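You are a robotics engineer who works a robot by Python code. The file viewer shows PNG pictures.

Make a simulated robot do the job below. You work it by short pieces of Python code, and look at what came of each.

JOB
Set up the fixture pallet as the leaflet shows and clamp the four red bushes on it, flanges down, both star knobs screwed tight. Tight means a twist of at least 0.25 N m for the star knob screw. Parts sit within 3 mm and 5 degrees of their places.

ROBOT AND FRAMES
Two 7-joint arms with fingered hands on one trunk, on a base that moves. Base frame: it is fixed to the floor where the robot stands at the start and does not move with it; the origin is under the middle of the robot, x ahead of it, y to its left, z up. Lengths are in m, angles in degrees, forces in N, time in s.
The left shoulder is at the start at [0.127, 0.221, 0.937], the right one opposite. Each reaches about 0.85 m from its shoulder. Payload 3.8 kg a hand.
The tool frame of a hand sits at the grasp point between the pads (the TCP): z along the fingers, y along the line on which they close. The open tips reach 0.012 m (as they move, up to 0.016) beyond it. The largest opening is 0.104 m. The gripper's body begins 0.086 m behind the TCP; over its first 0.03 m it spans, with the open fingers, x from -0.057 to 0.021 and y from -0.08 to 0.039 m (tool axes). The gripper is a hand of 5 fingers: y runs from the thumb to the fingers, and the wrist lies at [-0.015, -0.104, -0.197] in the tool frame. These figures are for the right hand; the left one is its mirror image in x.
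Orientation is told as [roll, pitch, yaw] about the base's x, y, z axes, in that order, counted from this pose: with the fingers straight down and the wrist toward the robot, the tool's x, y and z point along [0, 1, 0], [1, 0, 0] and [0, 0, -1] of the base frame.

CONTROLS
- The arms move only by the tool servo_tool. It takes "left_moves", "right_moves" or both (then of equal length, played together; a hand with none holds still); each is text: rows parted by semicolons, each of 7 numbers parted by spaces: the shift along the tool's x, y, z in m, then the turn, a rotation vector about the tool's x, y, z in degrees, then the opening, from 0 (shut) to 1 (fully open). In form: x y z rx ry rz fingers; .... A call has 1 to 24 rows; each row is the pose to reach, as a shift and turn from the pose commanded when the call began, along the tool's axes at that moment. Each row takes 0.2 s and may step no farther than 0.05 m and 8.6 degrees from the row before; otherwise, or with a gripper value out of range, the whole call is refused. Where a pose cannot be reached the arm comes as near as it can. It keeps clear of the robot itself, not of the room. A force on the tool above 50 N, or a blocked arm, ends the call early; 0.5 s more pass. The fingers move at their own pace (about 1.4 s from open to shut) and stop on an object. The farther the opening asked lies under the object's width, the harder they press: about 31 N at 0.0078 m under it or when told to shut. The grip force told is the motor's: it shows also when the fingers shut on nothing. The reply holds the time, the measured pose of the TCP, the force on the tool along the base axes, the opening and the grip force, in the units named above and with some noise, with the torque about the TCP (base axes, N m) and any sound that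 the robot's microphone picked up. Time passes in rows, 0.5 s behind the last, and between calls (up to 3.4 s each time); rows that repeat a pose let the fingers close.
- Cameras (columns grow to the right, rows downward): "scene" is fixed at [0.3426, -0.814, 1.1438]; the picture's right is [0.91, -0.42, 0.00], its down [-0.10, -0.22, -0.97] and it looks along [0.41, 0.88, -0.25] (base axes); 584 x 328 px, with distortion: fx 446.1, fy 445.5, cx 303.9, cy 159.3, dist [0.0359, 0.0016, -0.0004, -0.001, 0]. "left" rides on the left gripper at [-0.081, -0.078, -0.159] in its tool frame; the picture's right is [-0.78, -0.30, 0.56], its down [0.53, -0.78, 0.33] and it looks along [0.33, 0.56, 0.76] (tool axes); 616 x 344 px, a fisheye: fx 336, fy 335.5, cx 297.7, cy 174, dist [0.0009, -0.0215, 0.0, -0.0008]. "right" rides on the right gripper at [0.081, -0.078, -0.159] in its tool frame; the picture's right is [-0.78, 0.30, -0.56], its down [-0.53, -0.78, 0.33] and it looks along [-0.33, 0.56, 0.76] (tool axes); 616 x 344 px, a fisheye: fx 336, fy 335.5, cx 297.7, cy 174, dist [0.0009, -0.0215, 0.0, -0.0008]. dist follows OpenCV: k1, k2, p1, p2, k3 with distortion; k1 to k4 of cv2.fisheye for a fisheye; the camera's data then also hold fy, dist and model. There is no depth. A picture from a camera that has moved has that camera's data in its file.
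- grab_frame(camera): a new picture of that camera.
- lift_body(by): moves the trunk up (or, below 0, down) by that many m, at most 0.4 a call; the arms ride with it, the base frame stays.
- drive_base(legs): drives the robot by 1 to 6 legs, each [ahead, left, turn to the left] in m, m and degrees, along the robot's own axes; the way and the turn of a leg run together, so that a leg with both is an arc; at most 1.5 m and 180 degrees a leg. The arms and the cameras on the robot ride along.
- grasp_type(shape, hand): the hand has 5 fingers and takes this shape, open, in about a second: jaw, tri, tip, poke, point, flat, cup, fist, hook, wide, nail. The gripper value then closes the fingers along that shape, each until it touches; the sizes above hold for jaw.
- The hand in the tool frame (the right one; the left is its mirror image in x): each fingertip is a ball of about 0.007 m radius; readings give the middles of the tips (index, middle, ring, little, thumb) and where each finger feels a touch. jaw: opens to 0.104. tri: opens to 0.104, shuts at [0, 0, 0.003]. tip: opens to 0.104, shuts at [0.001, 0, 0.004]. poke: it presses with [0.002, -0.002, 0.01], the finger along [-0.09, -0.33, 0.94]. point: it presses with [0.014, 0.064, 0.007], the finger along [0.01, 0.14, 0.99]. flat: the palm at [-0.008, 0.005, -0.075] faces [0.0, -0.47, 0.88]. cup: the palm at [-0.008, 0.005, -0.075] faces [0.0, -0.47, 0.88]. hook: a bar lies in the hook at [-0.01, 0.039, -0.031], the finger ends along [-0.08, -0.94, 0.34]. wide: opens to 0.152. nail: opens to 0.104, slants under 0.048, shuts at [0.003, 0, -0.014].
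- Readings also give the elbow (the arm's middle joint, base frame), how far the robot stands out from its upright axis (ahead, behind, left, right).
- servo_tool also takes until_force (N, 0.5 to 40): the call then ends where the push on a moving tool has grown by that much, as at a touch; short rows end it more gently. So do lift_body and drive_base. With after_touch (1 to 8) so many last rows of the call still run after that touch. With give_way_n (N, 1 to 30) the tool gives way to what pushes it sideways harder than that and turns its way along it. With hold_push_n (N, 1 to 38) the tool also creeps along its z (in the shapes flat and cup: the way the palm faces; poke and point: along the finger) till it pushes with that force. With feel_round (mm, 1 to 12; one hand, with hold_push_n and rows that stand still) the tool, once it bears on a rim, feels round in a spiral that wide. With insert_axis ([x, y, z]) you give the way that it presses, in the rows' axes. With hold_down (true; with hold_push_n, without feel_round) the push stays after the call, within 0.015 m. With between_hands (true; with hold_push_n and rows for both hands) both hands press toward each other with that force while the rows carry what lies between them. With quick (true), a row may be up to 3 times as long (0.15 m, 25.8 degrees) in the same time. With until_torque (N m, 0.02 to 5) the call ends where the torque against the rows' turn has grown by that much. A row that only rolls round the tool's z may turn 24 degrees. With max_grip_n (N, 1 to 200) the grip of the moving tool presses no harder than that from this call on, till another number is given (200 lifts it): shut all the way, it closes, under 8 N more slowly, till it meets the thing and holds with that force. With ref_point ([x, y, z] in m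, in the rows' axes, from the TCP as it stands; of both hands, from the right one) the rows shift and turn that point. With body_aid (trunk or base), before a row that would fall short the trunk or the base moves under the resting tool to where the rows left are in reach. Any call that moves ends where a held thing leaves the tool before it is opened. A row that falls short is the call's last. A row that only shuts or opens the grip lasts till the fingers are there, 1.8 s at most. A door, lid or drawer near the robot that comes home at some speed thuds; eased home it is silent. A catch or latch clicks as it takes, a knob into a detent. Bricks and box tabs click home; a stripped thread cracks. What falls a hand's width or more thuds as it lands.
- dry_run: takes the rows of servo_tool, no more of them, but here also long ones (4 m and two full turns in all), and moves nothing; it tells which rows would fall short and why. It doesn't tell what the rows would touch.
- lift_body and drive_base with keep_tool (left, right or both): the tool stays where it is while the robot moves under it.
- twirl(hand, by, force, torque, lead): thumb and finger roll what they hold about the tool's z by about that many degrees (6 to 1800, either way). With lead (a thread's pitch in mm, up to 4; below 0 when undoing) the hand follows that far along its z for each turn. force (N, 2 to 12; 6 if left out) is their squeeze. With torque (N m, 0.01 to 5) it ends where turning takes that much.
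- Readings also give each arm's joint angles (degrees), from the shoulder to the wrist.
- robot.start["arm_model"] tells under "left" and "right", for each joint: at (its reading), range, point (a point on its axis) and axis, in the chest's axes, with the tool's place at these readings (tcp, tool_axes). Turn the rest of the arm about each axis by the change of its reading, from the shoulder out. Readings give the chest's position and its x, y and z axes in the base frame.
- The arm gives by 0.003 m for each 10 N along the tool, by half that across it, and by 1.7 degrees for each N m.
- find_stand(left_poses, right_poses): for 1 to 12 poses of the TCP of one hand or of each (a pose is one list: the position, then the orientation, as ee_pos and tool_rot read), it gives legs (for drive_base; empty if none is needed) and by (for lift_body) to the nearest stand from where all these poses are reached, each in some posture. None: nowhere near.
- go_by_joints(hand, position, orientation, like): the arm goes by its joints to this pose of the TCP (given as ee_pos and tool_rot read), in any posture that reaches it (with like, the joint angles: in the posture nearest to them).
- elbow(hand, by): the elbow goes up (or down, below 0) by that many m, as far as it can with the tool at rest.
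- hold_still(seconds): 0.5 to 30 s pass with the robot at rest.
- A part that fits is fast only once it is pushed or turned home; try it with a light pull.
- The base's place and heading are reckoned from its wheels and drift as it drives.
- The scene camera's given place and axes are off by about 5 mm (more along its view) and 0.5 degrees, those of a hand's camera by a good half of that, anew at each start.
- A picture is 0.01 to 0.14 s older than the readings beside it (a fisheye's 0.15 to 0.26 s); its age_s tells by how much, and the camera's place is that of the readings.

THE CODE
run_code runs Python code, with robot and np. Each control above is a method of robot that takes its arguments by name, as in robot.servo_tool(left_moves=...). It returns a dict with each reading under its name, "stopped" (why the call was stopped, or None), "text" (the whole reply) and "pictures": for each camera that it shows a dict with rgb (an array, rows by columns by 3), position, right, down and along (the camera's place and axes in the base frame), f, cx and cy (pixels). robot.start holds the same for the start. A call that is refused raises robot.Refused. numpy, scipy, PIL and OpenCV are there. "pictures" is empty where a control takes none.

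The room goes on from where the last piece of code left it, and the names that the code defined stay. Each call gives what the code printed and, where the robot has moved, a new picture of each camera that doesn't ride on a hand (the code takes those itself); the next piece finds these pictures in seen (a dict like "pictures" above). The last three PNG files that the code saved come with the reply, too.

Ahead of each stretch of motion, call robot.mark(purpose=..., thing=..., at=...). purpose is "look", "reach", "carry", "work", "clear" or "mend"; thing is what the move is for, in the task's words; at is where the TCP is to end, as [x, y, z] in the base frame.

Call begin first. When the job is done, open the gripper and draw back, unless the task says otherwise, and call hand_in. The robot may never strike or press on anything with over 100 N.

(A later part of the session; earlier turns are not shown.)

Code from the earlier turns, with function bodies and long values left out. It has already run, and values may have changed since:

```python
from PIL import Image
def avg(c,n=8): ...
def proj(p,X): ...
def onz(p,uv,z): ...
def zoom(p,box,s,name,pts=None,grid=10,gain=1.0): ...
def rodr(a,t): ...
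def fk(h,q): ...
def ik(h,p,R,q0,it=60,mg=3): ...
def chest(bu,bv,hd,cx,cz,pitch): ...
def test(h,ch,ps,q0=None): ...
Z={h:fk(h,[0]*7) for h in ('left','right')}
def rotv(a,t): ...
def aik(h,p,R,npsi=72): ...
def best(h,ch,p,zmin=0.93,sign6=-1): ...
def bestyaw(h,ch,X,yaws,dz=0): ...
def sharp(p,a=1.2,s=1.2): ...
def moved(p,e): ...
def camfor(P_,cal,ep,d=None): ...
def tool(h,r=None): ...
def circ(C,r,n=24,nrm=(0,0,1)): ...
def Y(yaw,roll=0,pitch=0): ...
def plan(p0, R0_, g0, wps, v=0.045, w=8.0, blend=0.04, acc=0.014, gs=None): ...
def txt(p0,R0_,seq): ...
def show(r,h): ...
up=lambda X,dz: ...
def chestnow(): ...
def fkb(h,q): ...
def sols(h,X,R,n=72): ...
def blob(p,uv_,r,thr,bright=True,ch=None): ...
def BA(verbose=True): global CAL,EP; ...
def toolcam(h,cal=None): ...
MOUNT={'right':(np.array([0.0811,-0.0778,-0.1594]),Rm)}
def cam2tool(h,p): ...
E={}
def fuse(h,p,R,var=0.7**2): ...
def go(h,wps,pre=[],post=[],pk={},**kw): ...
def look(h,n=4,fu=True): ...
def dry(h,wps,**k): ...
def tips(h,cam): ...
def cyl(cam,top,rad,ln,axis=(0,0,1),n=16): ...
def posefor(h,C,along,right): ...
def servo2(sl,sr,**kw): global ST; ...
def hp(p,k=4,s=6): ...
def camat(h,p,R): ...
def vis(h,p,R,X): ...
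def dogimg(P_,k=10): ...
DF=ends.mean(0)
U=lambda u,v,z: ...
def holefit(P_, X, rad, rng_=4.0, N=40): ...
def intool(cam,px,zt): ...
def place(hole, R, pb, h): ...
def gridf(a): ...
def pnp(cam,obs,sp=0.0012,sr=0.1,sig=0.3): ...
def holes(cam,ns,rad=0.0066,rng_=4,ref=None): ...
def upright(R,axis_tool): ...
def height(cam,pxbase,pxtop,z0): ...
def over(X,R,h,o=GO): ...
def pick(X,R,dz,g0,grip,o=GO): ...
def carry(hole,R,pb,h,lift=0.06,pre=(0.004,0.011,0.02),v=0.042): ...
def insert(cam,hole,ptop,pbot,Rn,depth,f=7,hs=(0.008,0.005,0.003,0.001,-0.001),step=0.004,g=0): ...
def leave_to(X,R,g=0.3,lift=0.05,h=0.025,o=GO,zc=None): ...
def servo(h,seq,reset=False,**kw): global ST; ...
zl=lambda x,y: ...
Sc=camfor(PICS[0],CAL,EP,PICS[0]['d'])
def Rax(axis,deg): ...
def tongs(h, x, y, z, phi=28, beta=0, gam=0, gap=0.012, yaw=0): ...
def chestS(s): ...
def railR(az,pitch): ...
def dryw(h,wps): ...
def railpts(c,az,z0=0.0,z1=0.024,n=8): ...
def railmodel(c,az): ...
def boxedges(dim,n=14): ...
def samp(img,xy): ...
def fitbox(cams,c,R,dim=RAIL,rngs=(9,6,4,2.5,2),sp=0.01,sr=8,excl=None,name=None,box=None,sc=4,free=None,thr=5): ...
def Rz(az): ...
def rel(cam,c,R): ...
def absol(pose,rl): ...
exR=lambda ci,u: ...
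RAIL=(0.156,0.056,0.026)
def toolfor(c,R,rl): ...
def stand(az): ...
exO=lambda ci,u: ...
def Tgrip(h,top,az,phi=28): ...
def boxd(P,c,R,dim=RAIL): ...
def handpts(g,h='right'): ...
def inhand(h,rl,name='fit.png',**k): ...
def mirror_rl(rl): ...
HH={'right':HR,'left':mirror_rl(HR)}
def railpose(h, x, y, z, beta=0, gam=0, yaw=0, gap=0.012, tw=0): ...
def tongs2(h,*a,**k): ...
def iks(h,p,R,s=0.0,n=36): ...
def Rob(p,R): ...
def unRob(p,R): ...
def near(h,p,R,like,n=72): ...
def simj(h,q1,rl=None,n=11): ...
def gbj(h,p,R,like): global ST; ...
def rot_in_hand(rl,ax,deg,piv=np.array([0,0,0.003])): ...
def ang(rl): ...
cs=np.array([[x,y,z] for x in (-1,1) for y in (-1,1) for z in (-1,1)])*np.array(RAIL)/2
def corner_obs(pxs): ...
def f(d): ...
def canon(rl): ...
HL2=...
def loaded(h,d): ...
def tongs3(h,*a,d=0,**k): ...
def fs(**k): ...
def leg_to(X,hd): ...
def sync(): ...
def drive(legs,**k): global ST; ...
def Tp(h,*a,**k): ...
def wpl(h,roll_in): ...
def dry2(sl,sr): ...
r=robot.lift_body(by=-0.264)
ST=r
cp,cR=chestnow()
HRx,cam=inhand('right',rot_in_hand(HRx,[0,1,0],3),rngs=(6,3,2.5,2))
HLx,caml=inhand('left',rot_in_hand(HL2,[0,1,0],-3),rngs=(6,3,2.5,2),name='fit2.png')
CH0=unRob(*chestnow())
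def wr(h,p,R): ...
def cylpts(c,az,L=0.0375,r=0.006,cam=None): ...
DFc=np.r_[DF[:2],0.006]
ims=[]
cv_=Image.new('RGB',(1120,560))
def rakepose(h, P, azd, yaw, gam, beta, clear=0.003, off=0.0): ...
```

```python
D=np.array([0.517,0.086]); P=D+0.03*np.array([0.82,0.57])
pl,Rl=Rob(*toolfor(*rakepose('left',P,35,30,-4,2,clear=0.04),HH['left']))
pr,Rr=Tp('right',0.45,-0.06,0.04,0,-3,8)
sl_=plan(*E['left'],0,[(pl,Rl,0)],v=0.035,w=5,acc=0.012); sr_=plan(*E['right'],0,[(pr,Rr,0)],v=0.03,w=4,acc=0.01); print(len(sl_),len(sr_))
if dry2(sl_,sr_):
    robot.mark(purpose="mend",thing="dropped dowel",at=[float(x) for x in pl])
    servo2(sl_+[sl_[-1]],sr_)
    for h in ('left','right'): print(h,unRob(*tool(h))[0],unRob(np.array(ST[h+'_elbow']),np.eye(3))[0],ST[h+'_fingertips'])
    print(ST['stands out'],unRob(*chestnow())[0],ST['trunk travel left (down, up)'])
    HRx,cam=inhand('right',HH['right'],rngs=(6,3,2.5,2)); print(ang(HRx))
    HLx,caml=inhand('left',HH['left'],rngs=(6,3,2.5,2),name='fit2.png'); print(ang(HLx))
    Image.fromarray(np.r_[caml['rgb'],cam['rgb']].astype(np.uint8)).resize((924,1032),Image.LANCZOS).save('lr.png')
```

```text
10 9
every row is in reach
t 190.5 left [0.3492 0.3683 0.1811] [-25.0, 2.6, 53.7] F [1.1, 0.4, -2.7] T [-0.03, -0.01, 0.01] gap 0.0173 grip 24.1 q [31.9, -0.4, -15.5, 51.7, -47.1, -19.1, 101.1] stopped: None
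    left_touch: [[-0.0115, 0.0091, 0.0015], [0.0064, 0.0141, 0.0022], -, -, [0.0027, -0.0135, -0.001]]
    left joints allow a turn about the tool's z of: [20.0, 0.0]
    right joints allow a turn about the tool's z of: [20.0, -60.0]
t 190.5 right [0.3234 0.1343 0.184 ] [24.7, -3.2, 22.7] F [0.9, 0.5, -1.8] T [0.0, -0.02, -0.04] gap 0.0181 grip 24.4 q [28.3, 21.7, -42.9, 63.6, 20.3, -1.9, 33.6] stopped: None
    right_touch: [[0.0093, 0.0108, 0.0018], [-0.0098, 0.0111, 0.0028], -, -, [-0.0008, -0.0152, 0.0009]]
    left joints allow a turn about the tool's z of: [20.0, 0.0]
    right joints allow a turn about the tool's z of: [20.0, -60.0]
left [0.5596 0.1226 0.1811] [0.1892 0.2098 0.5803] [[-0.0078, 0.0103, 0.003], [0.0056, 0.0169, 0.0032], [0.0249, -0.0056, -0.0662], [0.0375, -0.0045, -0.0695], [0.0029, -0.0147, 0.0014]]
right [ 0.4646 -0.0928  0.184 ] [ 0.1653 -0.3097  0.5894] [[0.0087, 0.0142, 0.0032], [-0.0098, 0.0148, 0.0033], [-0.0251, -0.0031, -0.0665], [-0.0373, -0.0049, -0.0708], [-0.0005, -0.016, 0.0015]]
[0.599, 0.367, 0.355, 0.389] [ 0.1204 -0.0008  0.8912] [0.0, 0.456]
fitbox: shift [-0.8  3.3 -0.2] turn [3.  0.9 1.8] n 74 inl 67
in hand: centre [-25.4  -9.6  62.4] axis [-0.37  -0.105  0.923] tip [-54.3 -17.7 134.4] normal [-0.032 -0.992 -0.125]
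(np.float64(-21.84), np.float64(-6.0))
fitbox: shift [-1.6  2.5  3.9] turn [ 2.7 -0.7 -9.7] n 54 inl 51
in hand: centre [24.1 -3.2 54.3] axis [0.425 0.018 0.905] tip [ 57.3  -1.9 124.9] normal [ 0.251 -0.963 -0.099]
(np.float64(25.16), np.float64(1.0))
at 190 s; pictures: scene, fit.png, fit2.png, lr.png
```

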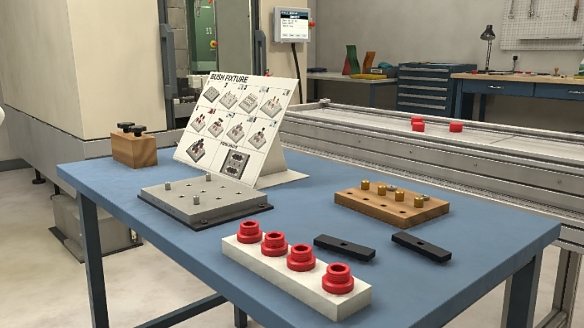

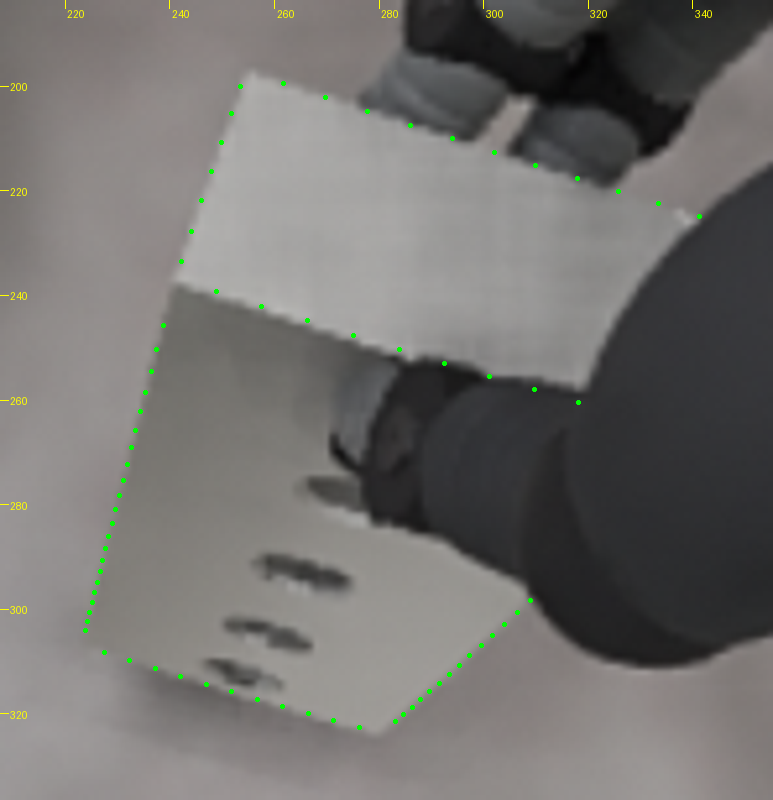

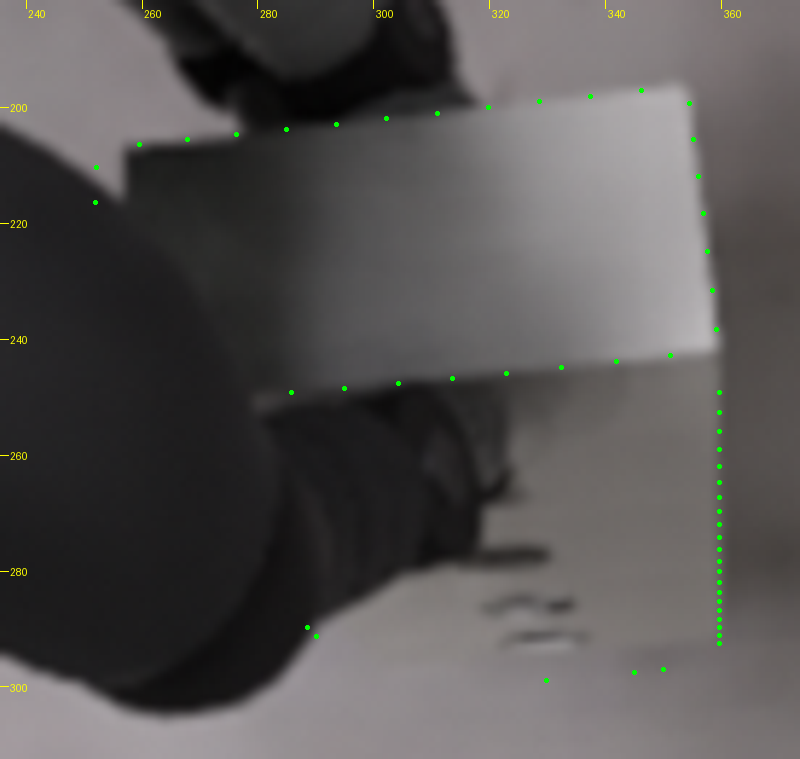

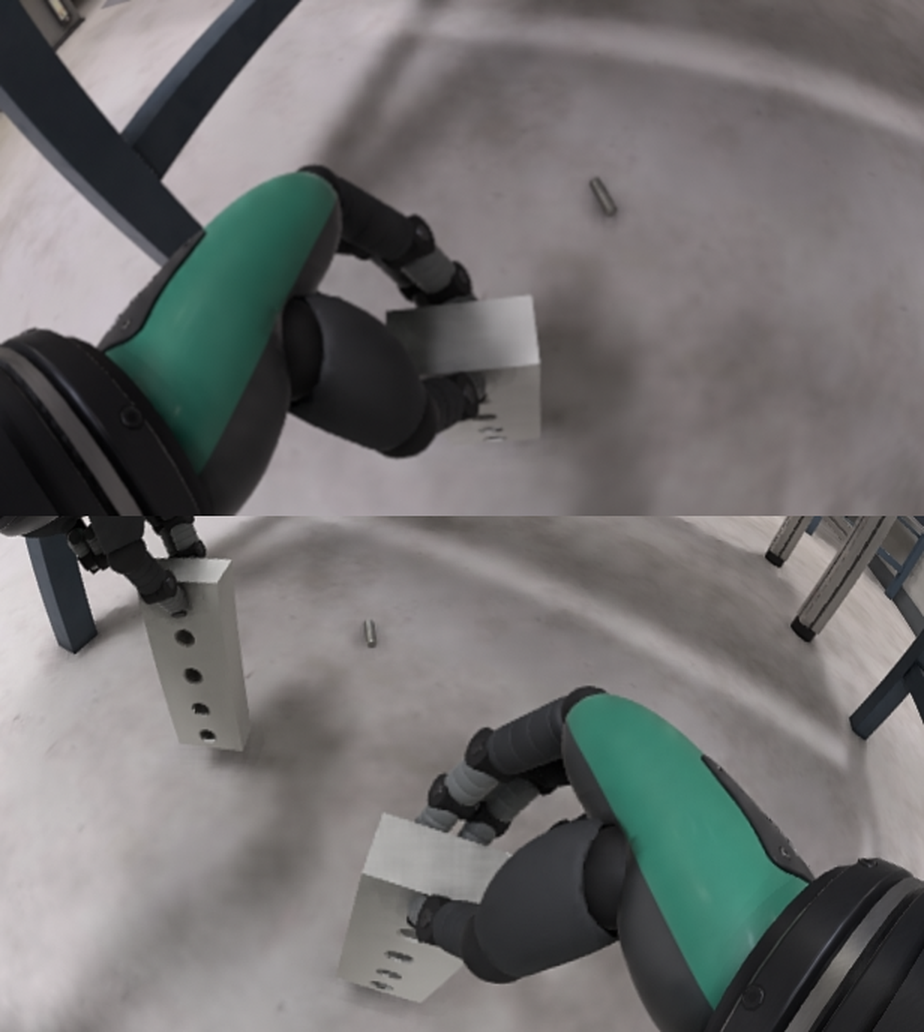

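```python
def both(n=4): return look('left',n),look('right',n)
def railfit(h,cams,rl,name='fit.png',**k):
    own=cams[0] if h=='left' else cams[1]
    c,R=absol(own['tool'],rl); c,R=fitbox(list(cams),c,R,dim=RAIL,name=name,**k); o=rel(own,c,R)
    cr,Rr=unRob(c,R); print(h,'in hand',(o[0]*1000).round(1),ang(o),'normal',o[1][:,2].round(3),'| robot: bottom',((cr+Rr[:,0]*0.078)*1000).round(1),'axis',Rr[:,0].round(3),'yaw',np.degrees(np.arctan2(-Rr[1,2],-Rr[0,2])).round(1))
    return o
cams=both()
HLx2=railfit('left',cams,(HLx[0]+np.array([0,0,0.004]),HLx[1]),rngs=(5,3,2.5,2),sp=0.004,sr=4)
HH['left']=HLx2; HH['right']=HRx
for bu,bv in ((0.14,0.125),(0.14,0.09)):
    D=np.array([0.657-bu,0.21-bv]); P=D+0.027*np.array([0.82,0.57]); print(bu,bv,D)
    for yaw in (35,25,15,5):
        o=[]
        for gam,beta in ((0,0),(-5,0),(-10,0),(0,5),(-5,5),(-10,5),(-10,10)):
            w,dd=wr('left',*toolfor(*rakepose('left',P,35,yaw,gam,beta),HH['left'])); o.append('%.3f'%dd)
        print('  ',yaw,o)
```

```text
fitbox: shift [ 2.6  3.6 -4.2] turn [ 0.5 -0.6 -0. ] n 170 inl 148
left in hand [25.8  1.3 61.9] (np.float64(24.91), np.float64(1.76)) normal [ 0.258 -0.962 -0.087] | robot: bottom [558.9 118.2  36.4] axis [-0.009 -0.01  -1.   ] yaw 20.5
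0.14 0.125 [0.517 0.085]
   35 ['0.615', '0.613', '0.614', '0.609', '0.606', '0.607', '0.604']
   25 ['0.611', '0.611', '0.615', '0.607', '0.607', '0.611', '0.609']
   15 ['0.610', '0.612', '0.618', '0.608', '0.610', '0.616', '0.616']
   5 ['0.611', '0.615', '0.622', '0.613', '0.616', '0.623', '0.626']
0.14 0.09 [0.517 0.12 ]
   35 ['0.609', '0.608', '0.610', '0.604', '0.602', '0.604', '0.602']
   25 ['0.606', '0.607', '0.612', '0.604', '0.604', '0.608', '0.608']
   15 ['0.606', '0.609', '0.615', '0.606', '0.608', '0.614', '0.617']
   5 ['0.609', '0.613', '0.620', '0.612', '0.615', '0.622', '0.627']
at 190 s; pictures: fit.png
```

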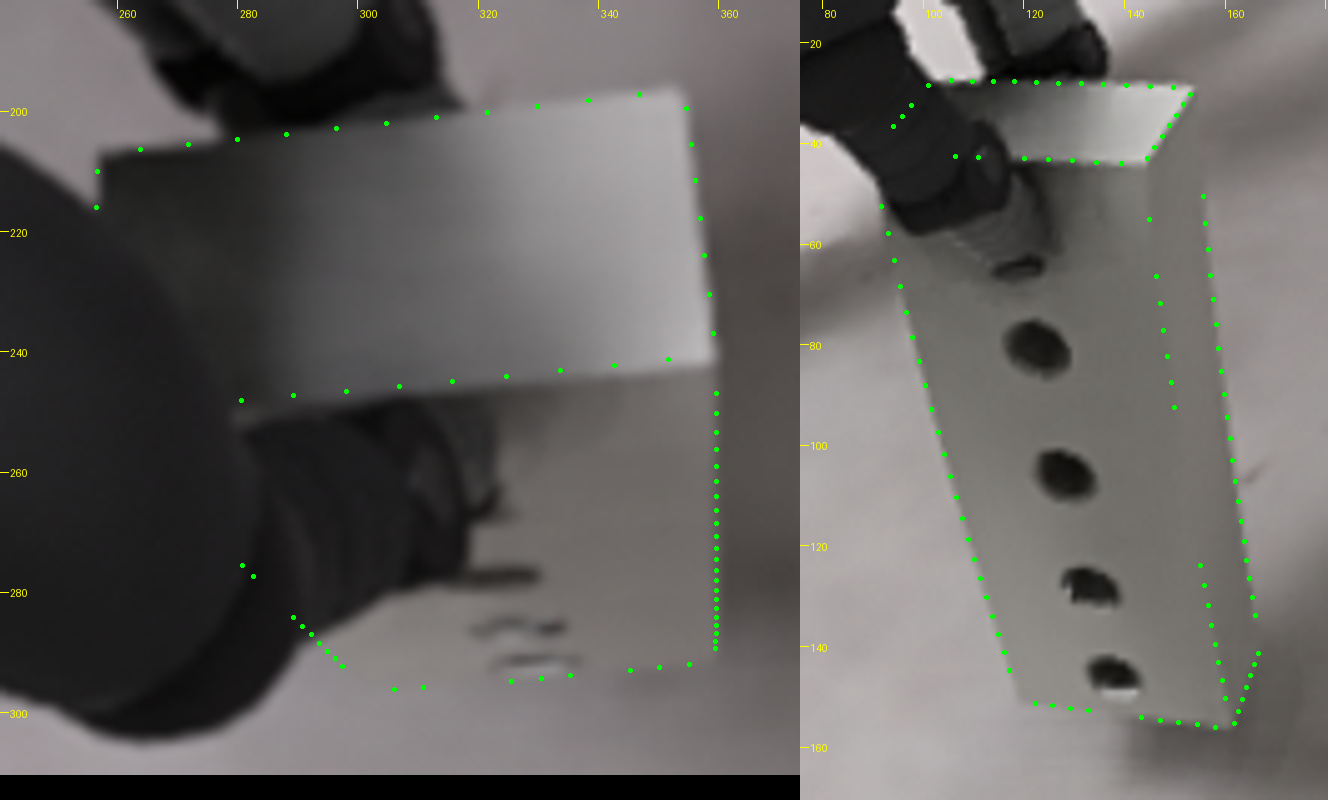

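```python
lg=leg_to(U(0.09,0.125,0),17.2); print(lg)
robot.mark(purpose="mend",thing="dropped dowel",at=[float(x) for x in U(0.09+0.56,0.125+0.123,0.18)])
r=drive([lg])
sc_=dict(Sc); sc_['rgb']=avg('scene',4)['rgb']
pts=[]
for h in ('left','right'):
    p,R,P_=fkb(h,ST[h+'_joint angles']); pts+=list(proj(sc_,np.array([P_[1]*(1-t)+P_[3]*t for t in np.linspace(0,1,6)])))
pts+=list(proj(sc_,np.array([U(0.42,v,z) for v in np.arange(-0.3,0.55,0.05) for z in (0.76,0.8)])))
zoom(sc_,(0,0,260,328),3.2,'fit.png',pts=pts,grid=20)
print(ST['left_fingertips'],ST['right_fingertips'])
```

```text
[0.20643043276500728, 0.001429434078062829, -0.3000000000000007]
t 192.8 [0.0487, 0.1435, 17.1] [0.089  0.1227 0.    ] None F [-0.6, -0.5, -2.4] [0.0, -0.9, -2.7] out [0.597, 0.374, 0.354, 0.388]
[[-0.0078, 0.0103, 0.003], [0.0087, 0.0168, 0.0032], [0.0249, -0.0056, -0.0662], [0.0375, -0.0045, -0.0695], [0.0003, -0.016, 0.0019]] [[0.0092, 0.015, 0.0031], [-0.0098, 0.0148, 0.0033], [-0.0251, -0.0031, -0.0665], [-0.0373, -0.0049, -0.0708], [-0.0004, -0.0166, 0.0017]]
at 193 s; pictures: scene, fit.png
```

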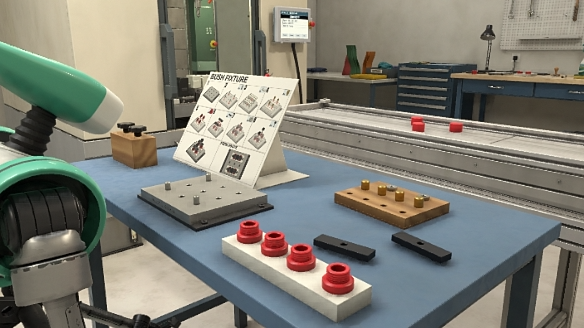

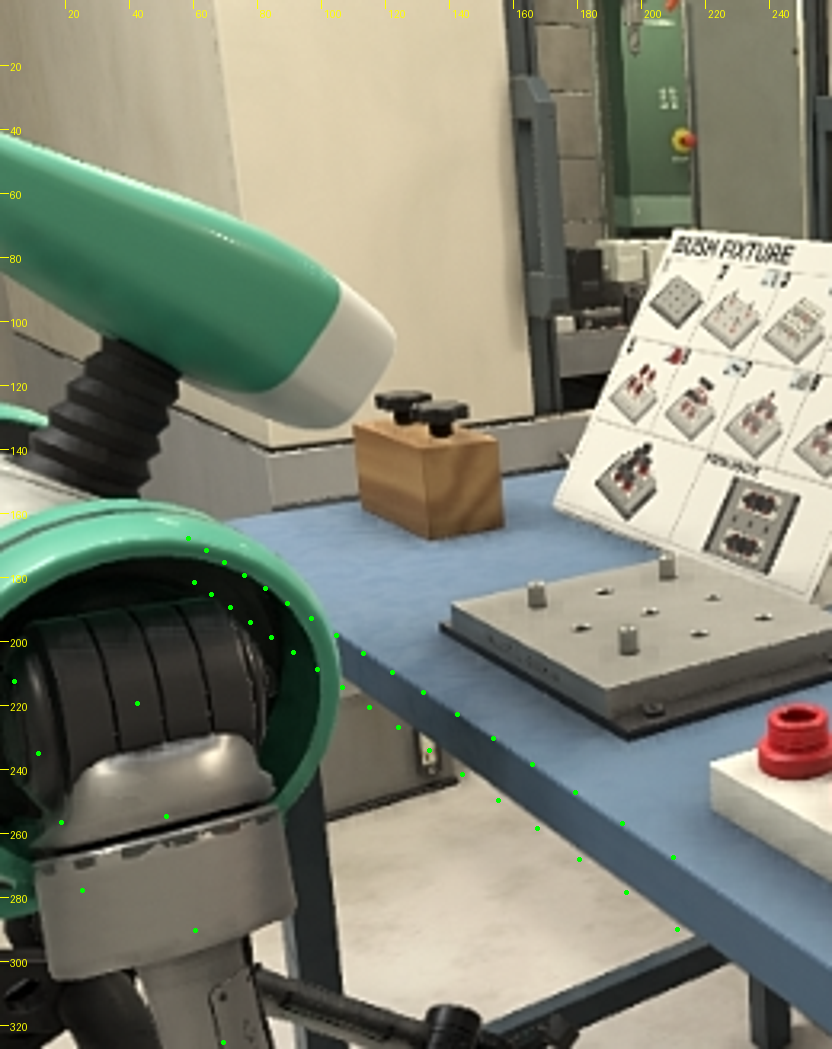

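```python
lg=leg_to(U(0.148,0.155,0),17.2); print(lg)
robot.mark(purpose="mend",thing="dropped dowel",at=[float(x) for x in U(0.148+0.56,0.155+0.123,0.18)])
r=drive([lg])
cams=both(6)
Image.fromarray(np.r_[cams[0]['rgb'],cams[1]['rgb']].astype(np.uint8)).resize((924,1032),Image.LANCZOS).save('lr.png')
def showdowel(cams,c,az,name='fit2.png',w=28,gain=1.4):
    cv_=Image.new('RGB',(560*len(cams),560))
    for i,c_ in enumerate(cams):
        u_=proj(c_,c)[0].astype(int); cv_.paste(zoom(c_,(u_[0]-w,u_[1]-w,u_[0]+w,u_[1]+w),280/w,name,pts=proj(c_,cylpts(c,az)),gain=gain),(560*i,0))
    cv_.save(name)
showdowel(cams,DFc,52)
HH['left']=railfit('left',cams,HH['left'],rngs=(5,3,2.5,2),sp=0.003,sr=4)
print(ST['left_fingertips'],ST['right_fingertips'])
```

```text
[0.05901562035110183, 0.03237005433791172, 0.09999999999999787]
t 194.3 [0.0955, 0.1932, 17.4] [0.1484 0.1563 0.    ] None F [-0.5, -0.3, -2.0] [0.0, 0.3, -2.5] out [0.598, 0.387, 0.356, 0.388]
fitbox: shift [-0.9 -0.8  0.7] turn [0.4 1.6 3.6] n 156 inl 137
left in hand [25.7  0.1 61.2] (np.float64(26.41), np.float64(1.1)) normal [ 0.195 -0.978 -0.076] | robot: bottom [554.7 118.2  36.6] axis [-0.034  0.006 -0.999] yaw 24.0
[[-0.0081, 0.0106, 0.0022], [0.0086, 0.0181, 0.0028], [0.0249, -0.0056, -0.0662], [0.0375, -0.0045, -0.0695], [0.0011, -0.0166, 0.0021]] [[0.0092, 0.015, 0.0031], [-0.0098, 0.0148, 0.0033], [-0.0251, -0.0031, -0.0665], [-0.0373, -0.0049, -0.0708], [0.0009, -0.0159, 0.0028]]
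at 194 s; pictures: scene, lr.png, fit2.png, fit.png
```

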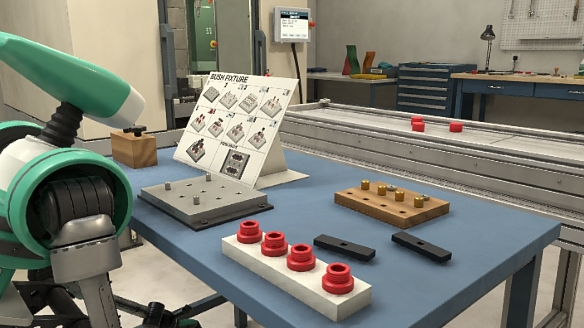

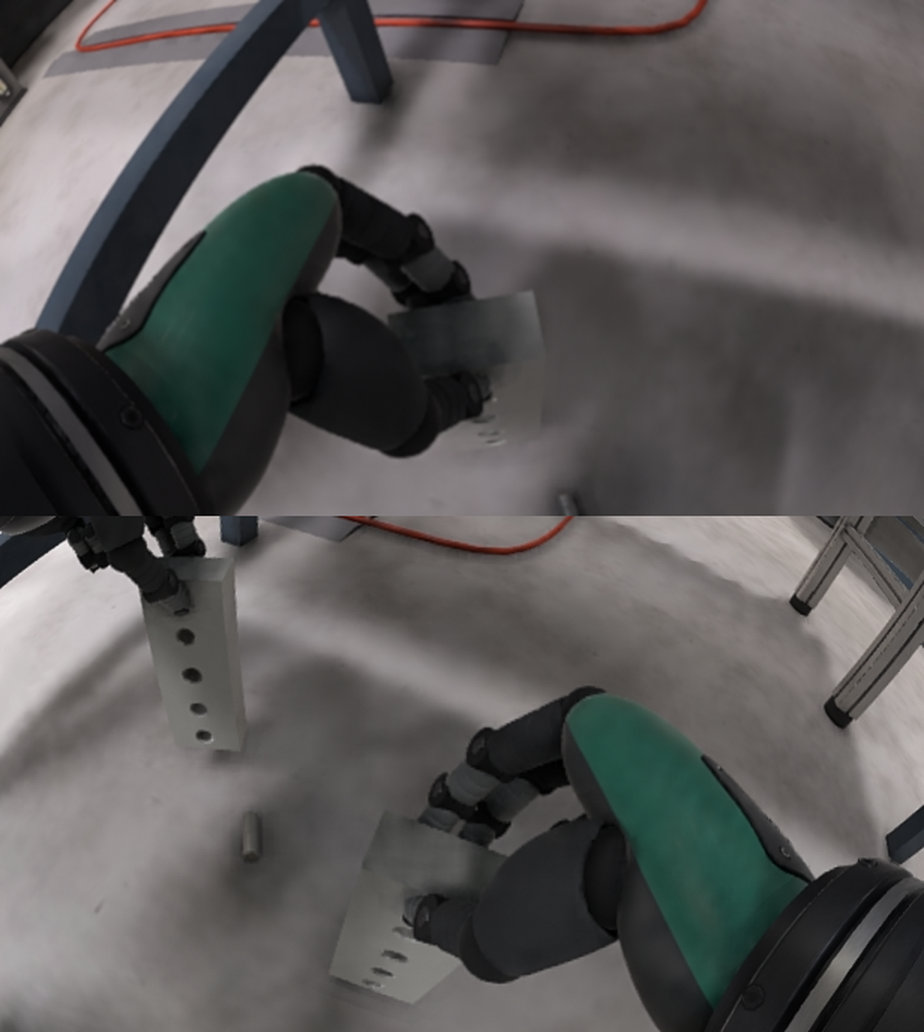

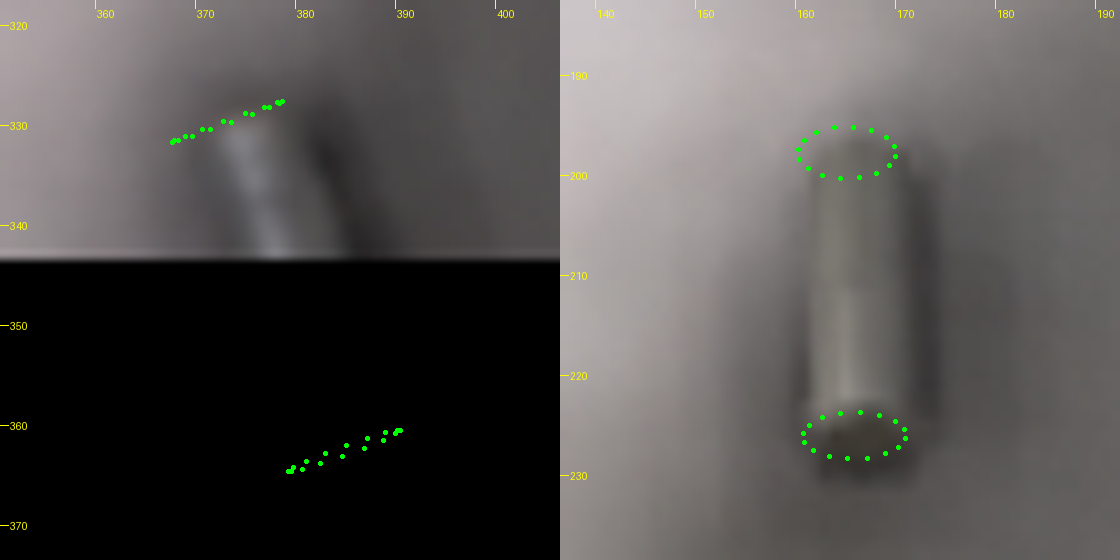

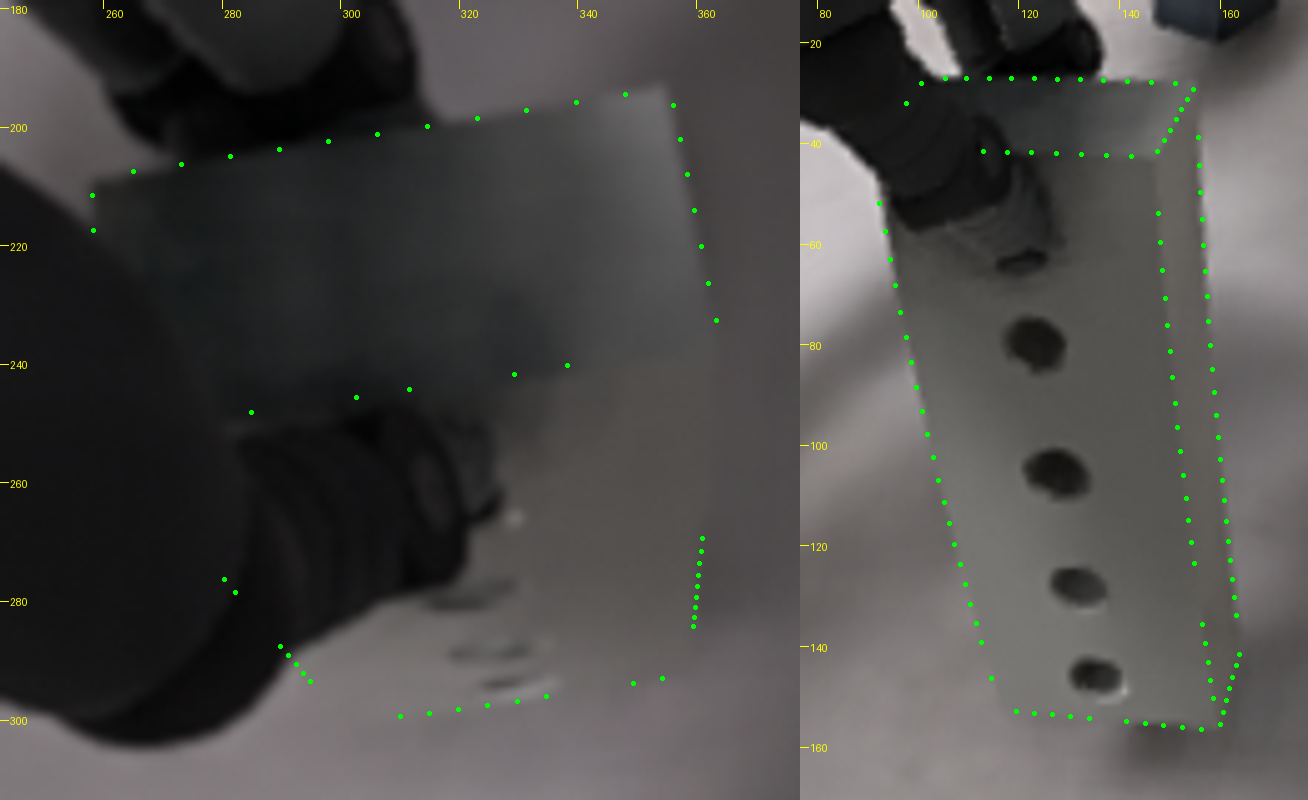

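```python
DFc=DFc+0.002*np.array([np.sin(np.radians(52)),-np.cos(np.radians(52)),0])
Dr=unRob(DFc,np.eye(3))[0]; azd=52-ST['robot x, y, heading'][2]; print(Dr,azd)
def dirv(a): return np.array([np.cos(np.radians(a)),np.sin(np.radians(a))])
def rakeT(Dxy,a,gapd,clear): return Rob(*toolfor(*rakepose('left',Dxy+(0.0188+gapd)*dirv(a),a,a,-3,1,clear=clear),HH['left']))
p1,R1=rakeT(Dr[:2],azd,0.012,0.02); p2,R2=rakeT(Dr[:2],azd,0.010,0.004)
print(wr('left',*unRob(p2,R2)))
seq=plan(*E['left'],0,[(p1,R1,0),(p2,R2,0)],v=0.02,w=3,acc=0.005,blend=0.01); print(len(seq))
d=robot.dry_run(left_moves=txt(*E['left'],seq))['text'].split('\n')[0]; print(d)
if 'every row' in d:
    robot.mark(purpose="mend",thing="dropped dowel",at=[float(x) for x in p2])
    servo('left',seq+[seq[-1]],reset=True)
    cams=both(6)
    HH['left']=railfit('left',cams,HH['left'],rngs=(5,3,2.5,2),sp=0.003,sr=4)
    zoom(cams[1],(100,60,260,260),5,'fit2.png',pts=proj(cams[1],cylpts(DFc,52)),gain=1.5,grid=20)
    print(unRob(np.array(ST['left_elbow']),np.eye(3))[0],ST['left_fingertips'])
```

```text
[0.5098 0.0507 0.006 ] 34.6
(array([0.4094, 0.088 , 0.3257]), np.float64(0.6143007087368835))
8
every row is in reach
t 197.2 left [0.5925 0.4384 0.1498] [-26.6, 4.3, 63.7] F [-0.2, -0.6, -1.7] T [0.02, 0.0, -0.02] gap 0.0176 grip 23.9 q [45.0, -1.4, -45.5, 28.9, -57.3, -30.4, 151.3] stopped: None
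    left_touch: [[-0.0095, 0.0102, -0.0023], [0.0072, 0.0124, 0.0028], -, -, [-0.0012, -0.0154, -0.0013]]
    left joints allow a turn about the tool's z of: [20.0, -40.0]
    meas-aim mm [0.6 1.1 0.7] deg [ 0.02  0.17 -0.33] meas-chain [0.6 1.1 0.7]
fitbox: shift [-1.8 -0.8  0.1] turn [0.3 2.4 0.5] n 143 inl 118
left in hand [26.8 -1.3 60.6] (np.float64(28.68), np.float64(0.27)) normal [ 0.175 -0.98  -0.091] | robot: bottom [539.6  76.1   5.9] axis [-0.074 -0.025 -0.997] yaw 34.9
[0.2473 0.1929 0.5942] [[-0.0088, 0.0099, 0.0031], [0.0057, 0.0172, 0.0029], [0.0249, -0.0056, -0.0662], [0.0375, -0.0045, -0.0695], [-0.001, -0.0162, 0.0016]]
at 197 s; pictures: scene, fit.png, fit2.png
```

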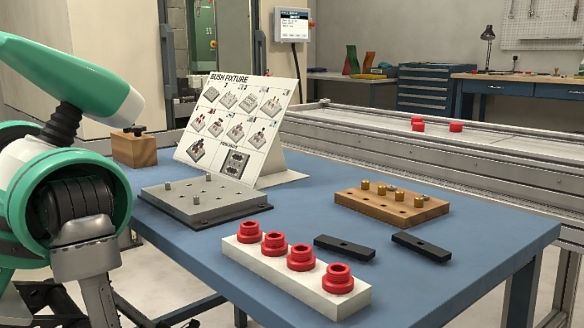

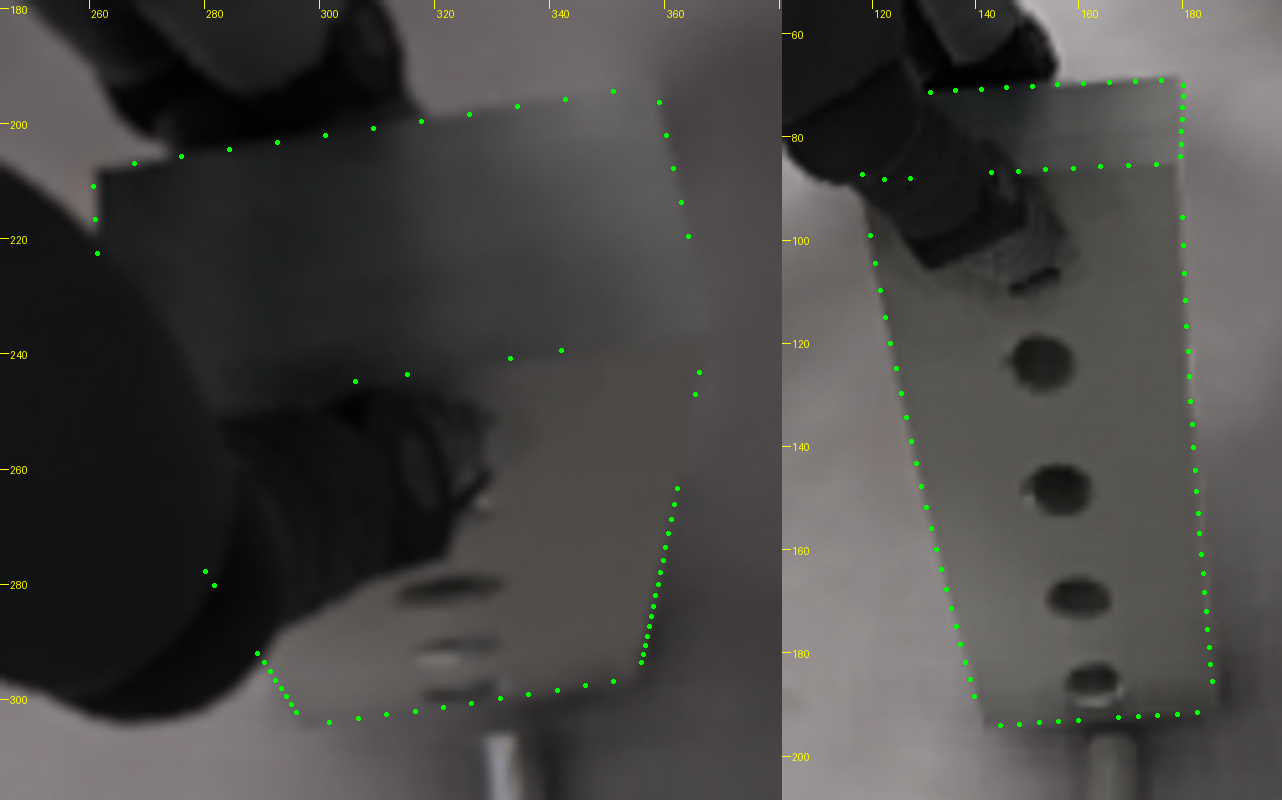

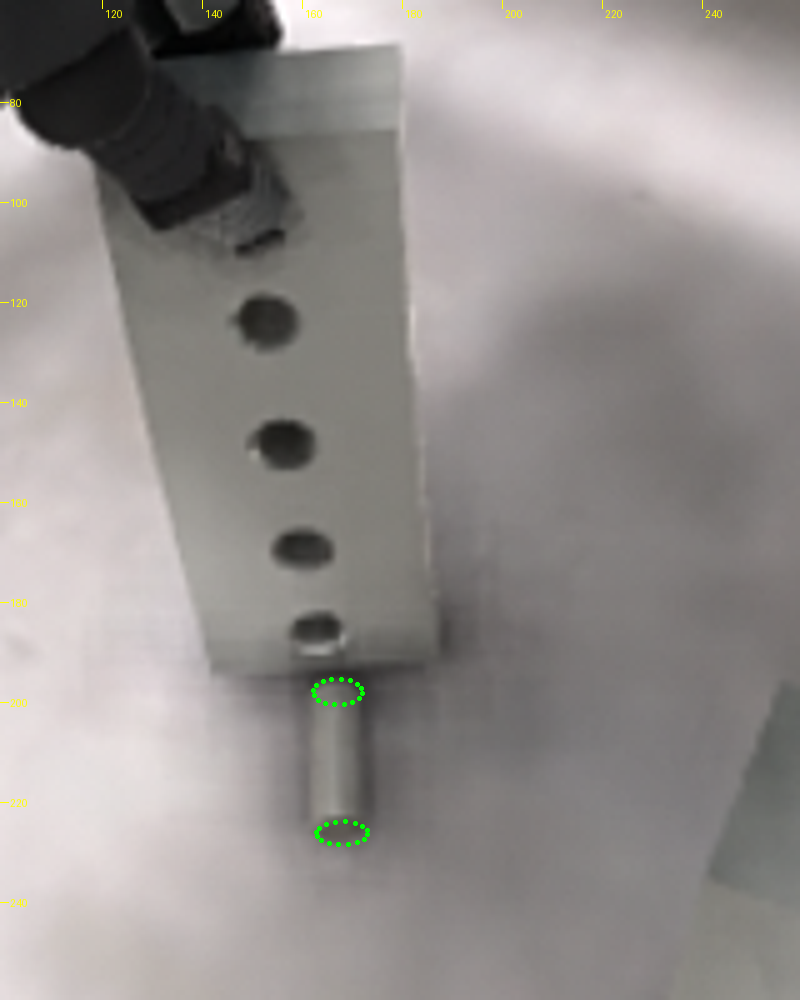

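```python
seq=[]; Dxy=Dr[:2].copy(); a=azd
seq.append(rakeT(Dxy,a,0.004,0.003)+(0,)); seq.append(rakeT(Dxy,a,0.0,0.002)+(0,))
steps=[0.003,0.004]+[0.0055]*11+[0.003,0.0015]
for st in steps:
    a-=st/0.072*26; Dxy=Dxy-st*dirv(a); seq.append(rakeT(Dxy,a,0.0,0.002)+(0,))
print(Dxy,a,len(seq),[round(wr('left',*unRob(*s[:2]))[1],3) for s in seq[:5]])
d=robot.dry_run(left_moves=txt(*E['left'],seq))['text'].split('\n')[0]; print(d)
if 'every row' in d:
    robot.mark(purpose="mend",thing="dropped dowel",at=[float(x) for x in seq[-1][0]])
    servo('left',seq+[seq[-1]],reset=True)
    cams=both(6)
    HH['left']=railfit('left',cams,HH['left'],rngs=(6,4,2.5,2),sp=0.003,sr=4)
    Dn=Rob(np.r_[Dxy,0.006],np.eye(3))[0]; azn=a+ST['robot x, y, heading'][2]
    showdowel(cams,Dn,azn,w=45)
    Image.fromarray(np.clip(1.3*np.r_[cams[0]['rgb'],cams[1]['rgb']],0,255).astype(np.uint8)).resize((924,1032),Image.LANCZOS).save('lr.png')
    print(ST['left_fingertips'],ST['right_fingertips'])
```

```text
[0.443  0.0255] 8.600000000000005 17 [np.float64(0.615), np.float64(0.615), np.float64(0.614), np.float64(0.613), np.float64(0.612)]
every row is in reach
t 201.2 left [0.542  0.3747 0.1475] [-29.1, 3.4, 37.7] F [-0.8, 0.1, -2.6] T [0.05, -0.02, -0.01] gap 0.0177 grip 24.1 q [37.7, 8.3, -55.4, 43.1, -67.5, -19.2, 150.5] stopped: None
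    left_touch: [[-0.0101, 0.0105, -0.0023], [0.0054, 0.0129, 0.0021], -, -, [-0.0023, -0.0149, -0.0009]]
    left joints allow a turn about the tool's z of: [10.0, -90.0]
    meas-aim mm [-0.6 -0.   0.6] deg [-0.02 -0.03  0.3 ] meas-chain [-0.5  0.5  1.2]
fitbox: shift [ 0.3 -1.3  2. ] turn [-0.2  0.4  1. ] n 170 inl 153
left in hand [24.8 -2.  59.4] (np.float64(28.67), np.float64(-0.19)) normal [ 0.156 -0.984 -0.089] | robot: bottom [473.2  28.1   5.4] axis [-0.056 -0.028 -0.998] yaw 9.9
[[-0.0084, 0.011, 0.0028], [0.0057, 0.0172, 0.0029], [0.0249, -0.0056, -0.0662], [0.0375, -0.0045, -0.0695], [-0.0022, -0.0157, 0.0019]] [[0.0092, 0.015, 0.0031], [-0.0098, 0.0148, 0.0033], [-0.0251, -0.0031, -0.0665], [-0.0373, -0.0049, -0.0708], [0.0002, -0.0158, 0.0012]]
at 201 s; pictures: scene, fit.png, fit2.png, lr.png
```

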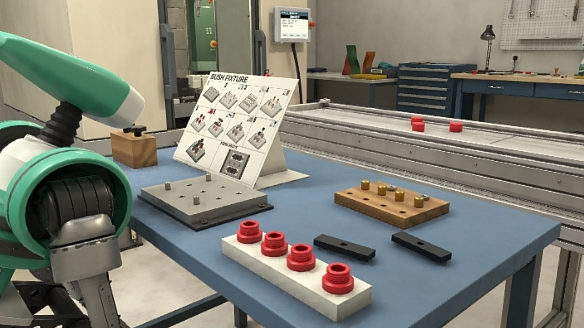

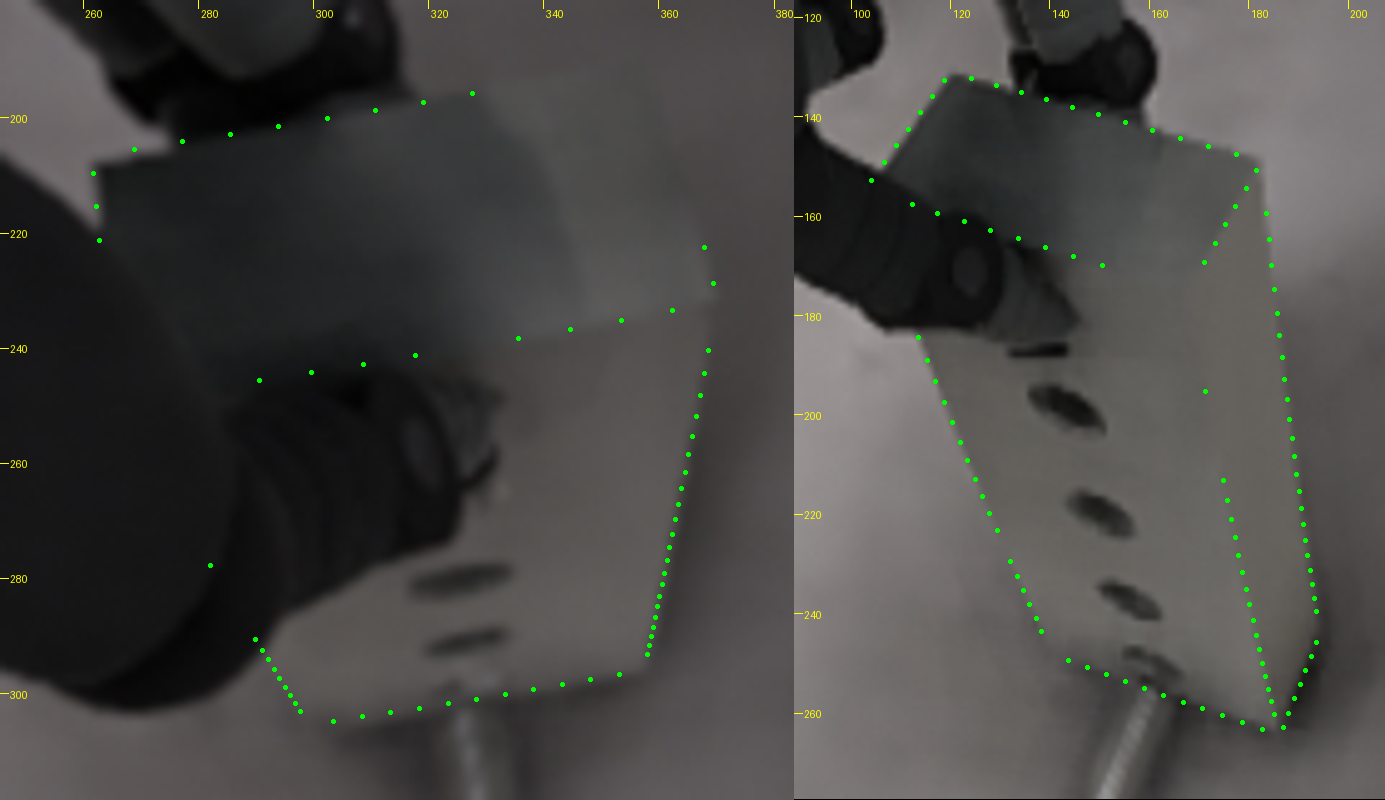

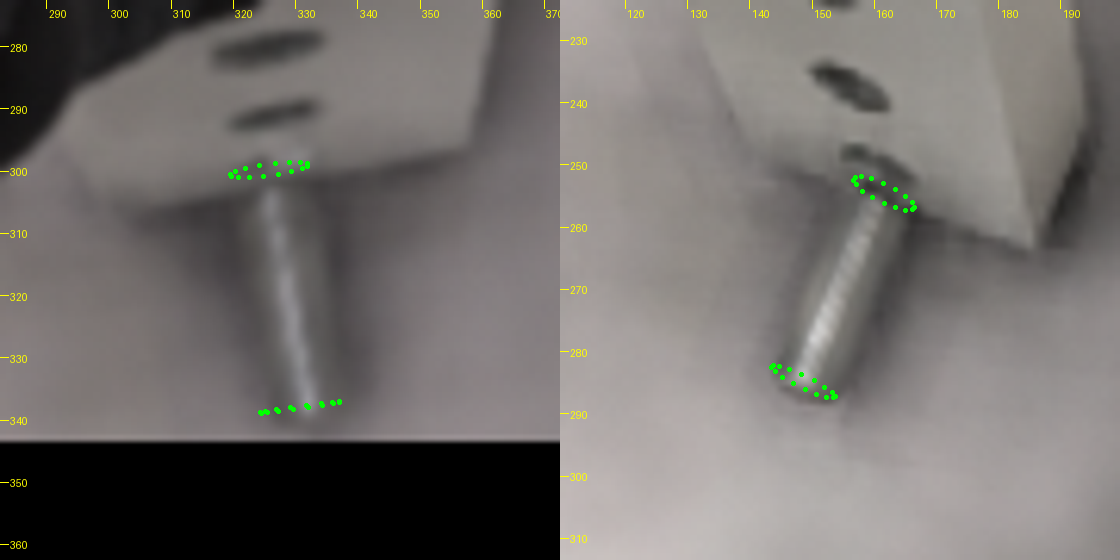

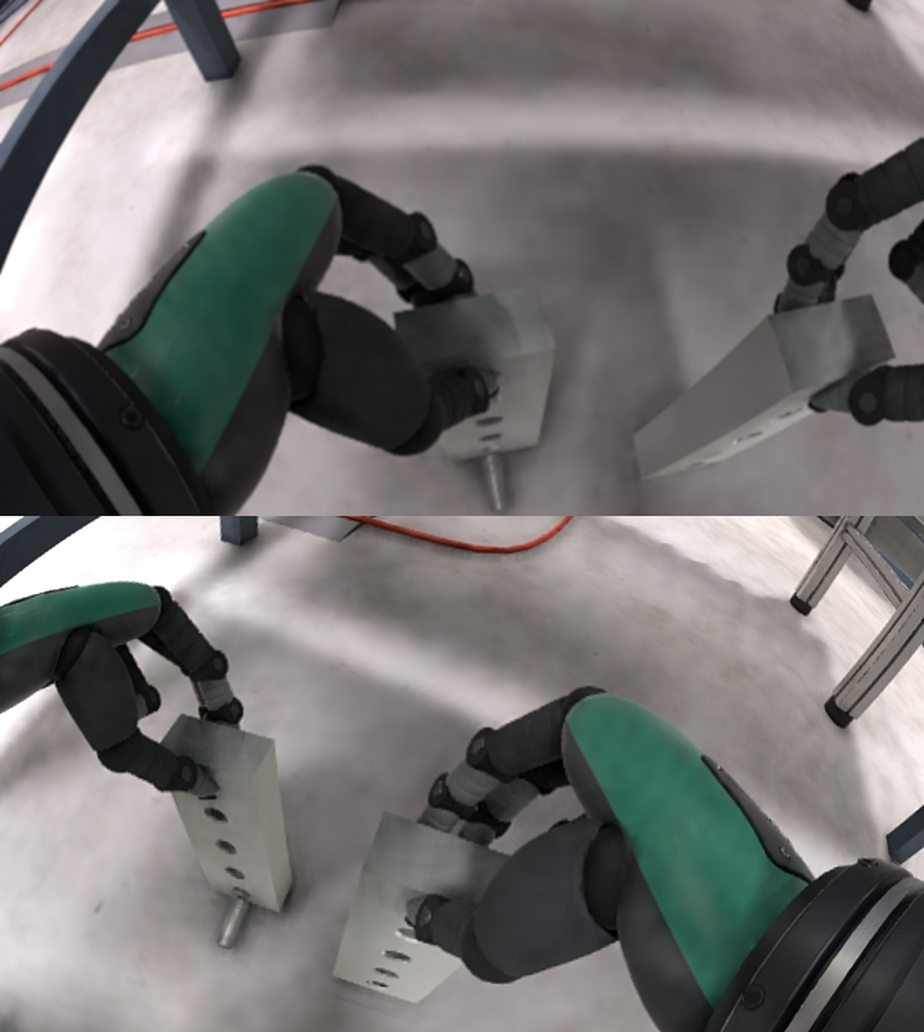

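```python
HH['right']=railfit('right',cams,HH['right'],rngs=(6,4,2.5,2),sp=0.003,sr=4)
def fitdowel(cams,ends,z=0.006,L=0.0375):
    # ends: per camera [(near px),(far px)] of the axis ends
    P=[[onz(c,e,z)[0] for e in es] for c,es in zip(cams,ends)]
    P=np.array(P); print([ [unRob(q,np.eye(3))[0].round(4) for q in p] for p in P]); m=P.mean(0); d=m[1]-m[0]
    return m.mean(0),np.degrees(np.arctan2(d[1],d[0])),np.linalg.norm(d)
Dn,azn,L_=fitdowel(cams,[[(331.8,340.0),(326.0,301.5)],[(148.2,286.3),(161.0,255.2)]]); Dr=unRob(Dn,np.eye(3))[0]; azd=azn-ST['robot x, y, heading'][2]; print(Dr,azd,L_)
GAM=-2
def TP(h,z=0.002,gap=0.012,d=0,beta=0,D=None,gam=None,yaw=None,dx=0):
    D=Dr if D is None else D; yaw=azd if yaw is None else yaw; xy=D[:2]+dx*dirv(yaw)
    return Rob(*tongs3(h,xy[0],xy[1],z,beta,GAM if gam is None else gam,yaw,gap,d=d))
for d_ in (0,13,18):
    print(d_,[ (wr(h,*unRob(*TP(h,d=d_)))[0].round(3),round(wr(h,*unRob(*TP(h,d=d_)))[1],3)) for h in ('left','right')])
    cl=[TP(h,d=d_)[0]+TP(h,d=d_)[1]@MOUNT[h][0] for h in ('left','right')]; print('  cams apart',np.linalg.norm(cl[0]-cl[1]).round(3))
wl=[TP('left',0.006,-0.05,dx=0.042),TP('left',0.006,0.03,dx=0.038),TP('left',0.003,0.028),TP('left'),TP('left',d=13),TP('left',0.04,d=13)]
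wr_=[TP('right',0.02,0.12),TP('right',0.01,0.06),TP('right',0.003,0.028),TP('right'),TP('right',d=13),TP('right',0.04,d=13)]
dry2([w+(0,) for w in wl],[w+(0,) for w in wr_])
```

```text
fitbox: shift [-0.4  0.9 -0.7] turn [ 0.4  0.5 -1.7] n 181 inl 154
right in hand [-24.8  -9.6  63.5] (np.float64(-21.2), np.float64(-6.21)) normal [-0.003 -0.993 -0.117] | robot: bottom [453.  -84.8  37.6] axis [-0.055  0.053 -0.997] yaw 8.0
[[array([0.4225, 0.0217, 0.006 ]), array([0.4599, 0.0281, 0.006 ])], [array([0.4229, 0.0223, 0.006 ]), array([0.4606, 0.0285, 0.006 ])]]
[0.4415 0.0252 0.006 ] 9.531401624456805 0.038095473707876554
0 [(array([0.31 , 0.133, 0.314]), np.float64(0.583)), (array([ 0.348, -0.106,  0.319]), np.float64(0.595))]
  cams apart 0.047
13 [(array([0.298, 0.166, 0.285]), np.float64(0.604)), (array([ 0.355, -0.144,  0.295]), np.float64(0.613))]
  cams apart 0.125
18 [(array([0.293, 0.177, 0.272]), np.float64(0.614)), (array([ 0.357, -0.157,  0.284]), np.float64(0.623))]
  cams apart 0.155
left hand would fall short: row 5, 6 (row 5: joint 7 at its end (1 is at the shoulder); short by 0.0 m and 9.0 degrees; another posture of the arm reaches the last pose; with body_aid the robot looks for a place from which the rows are in reach)
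at 201 s; pictures: scene, fit.png
```

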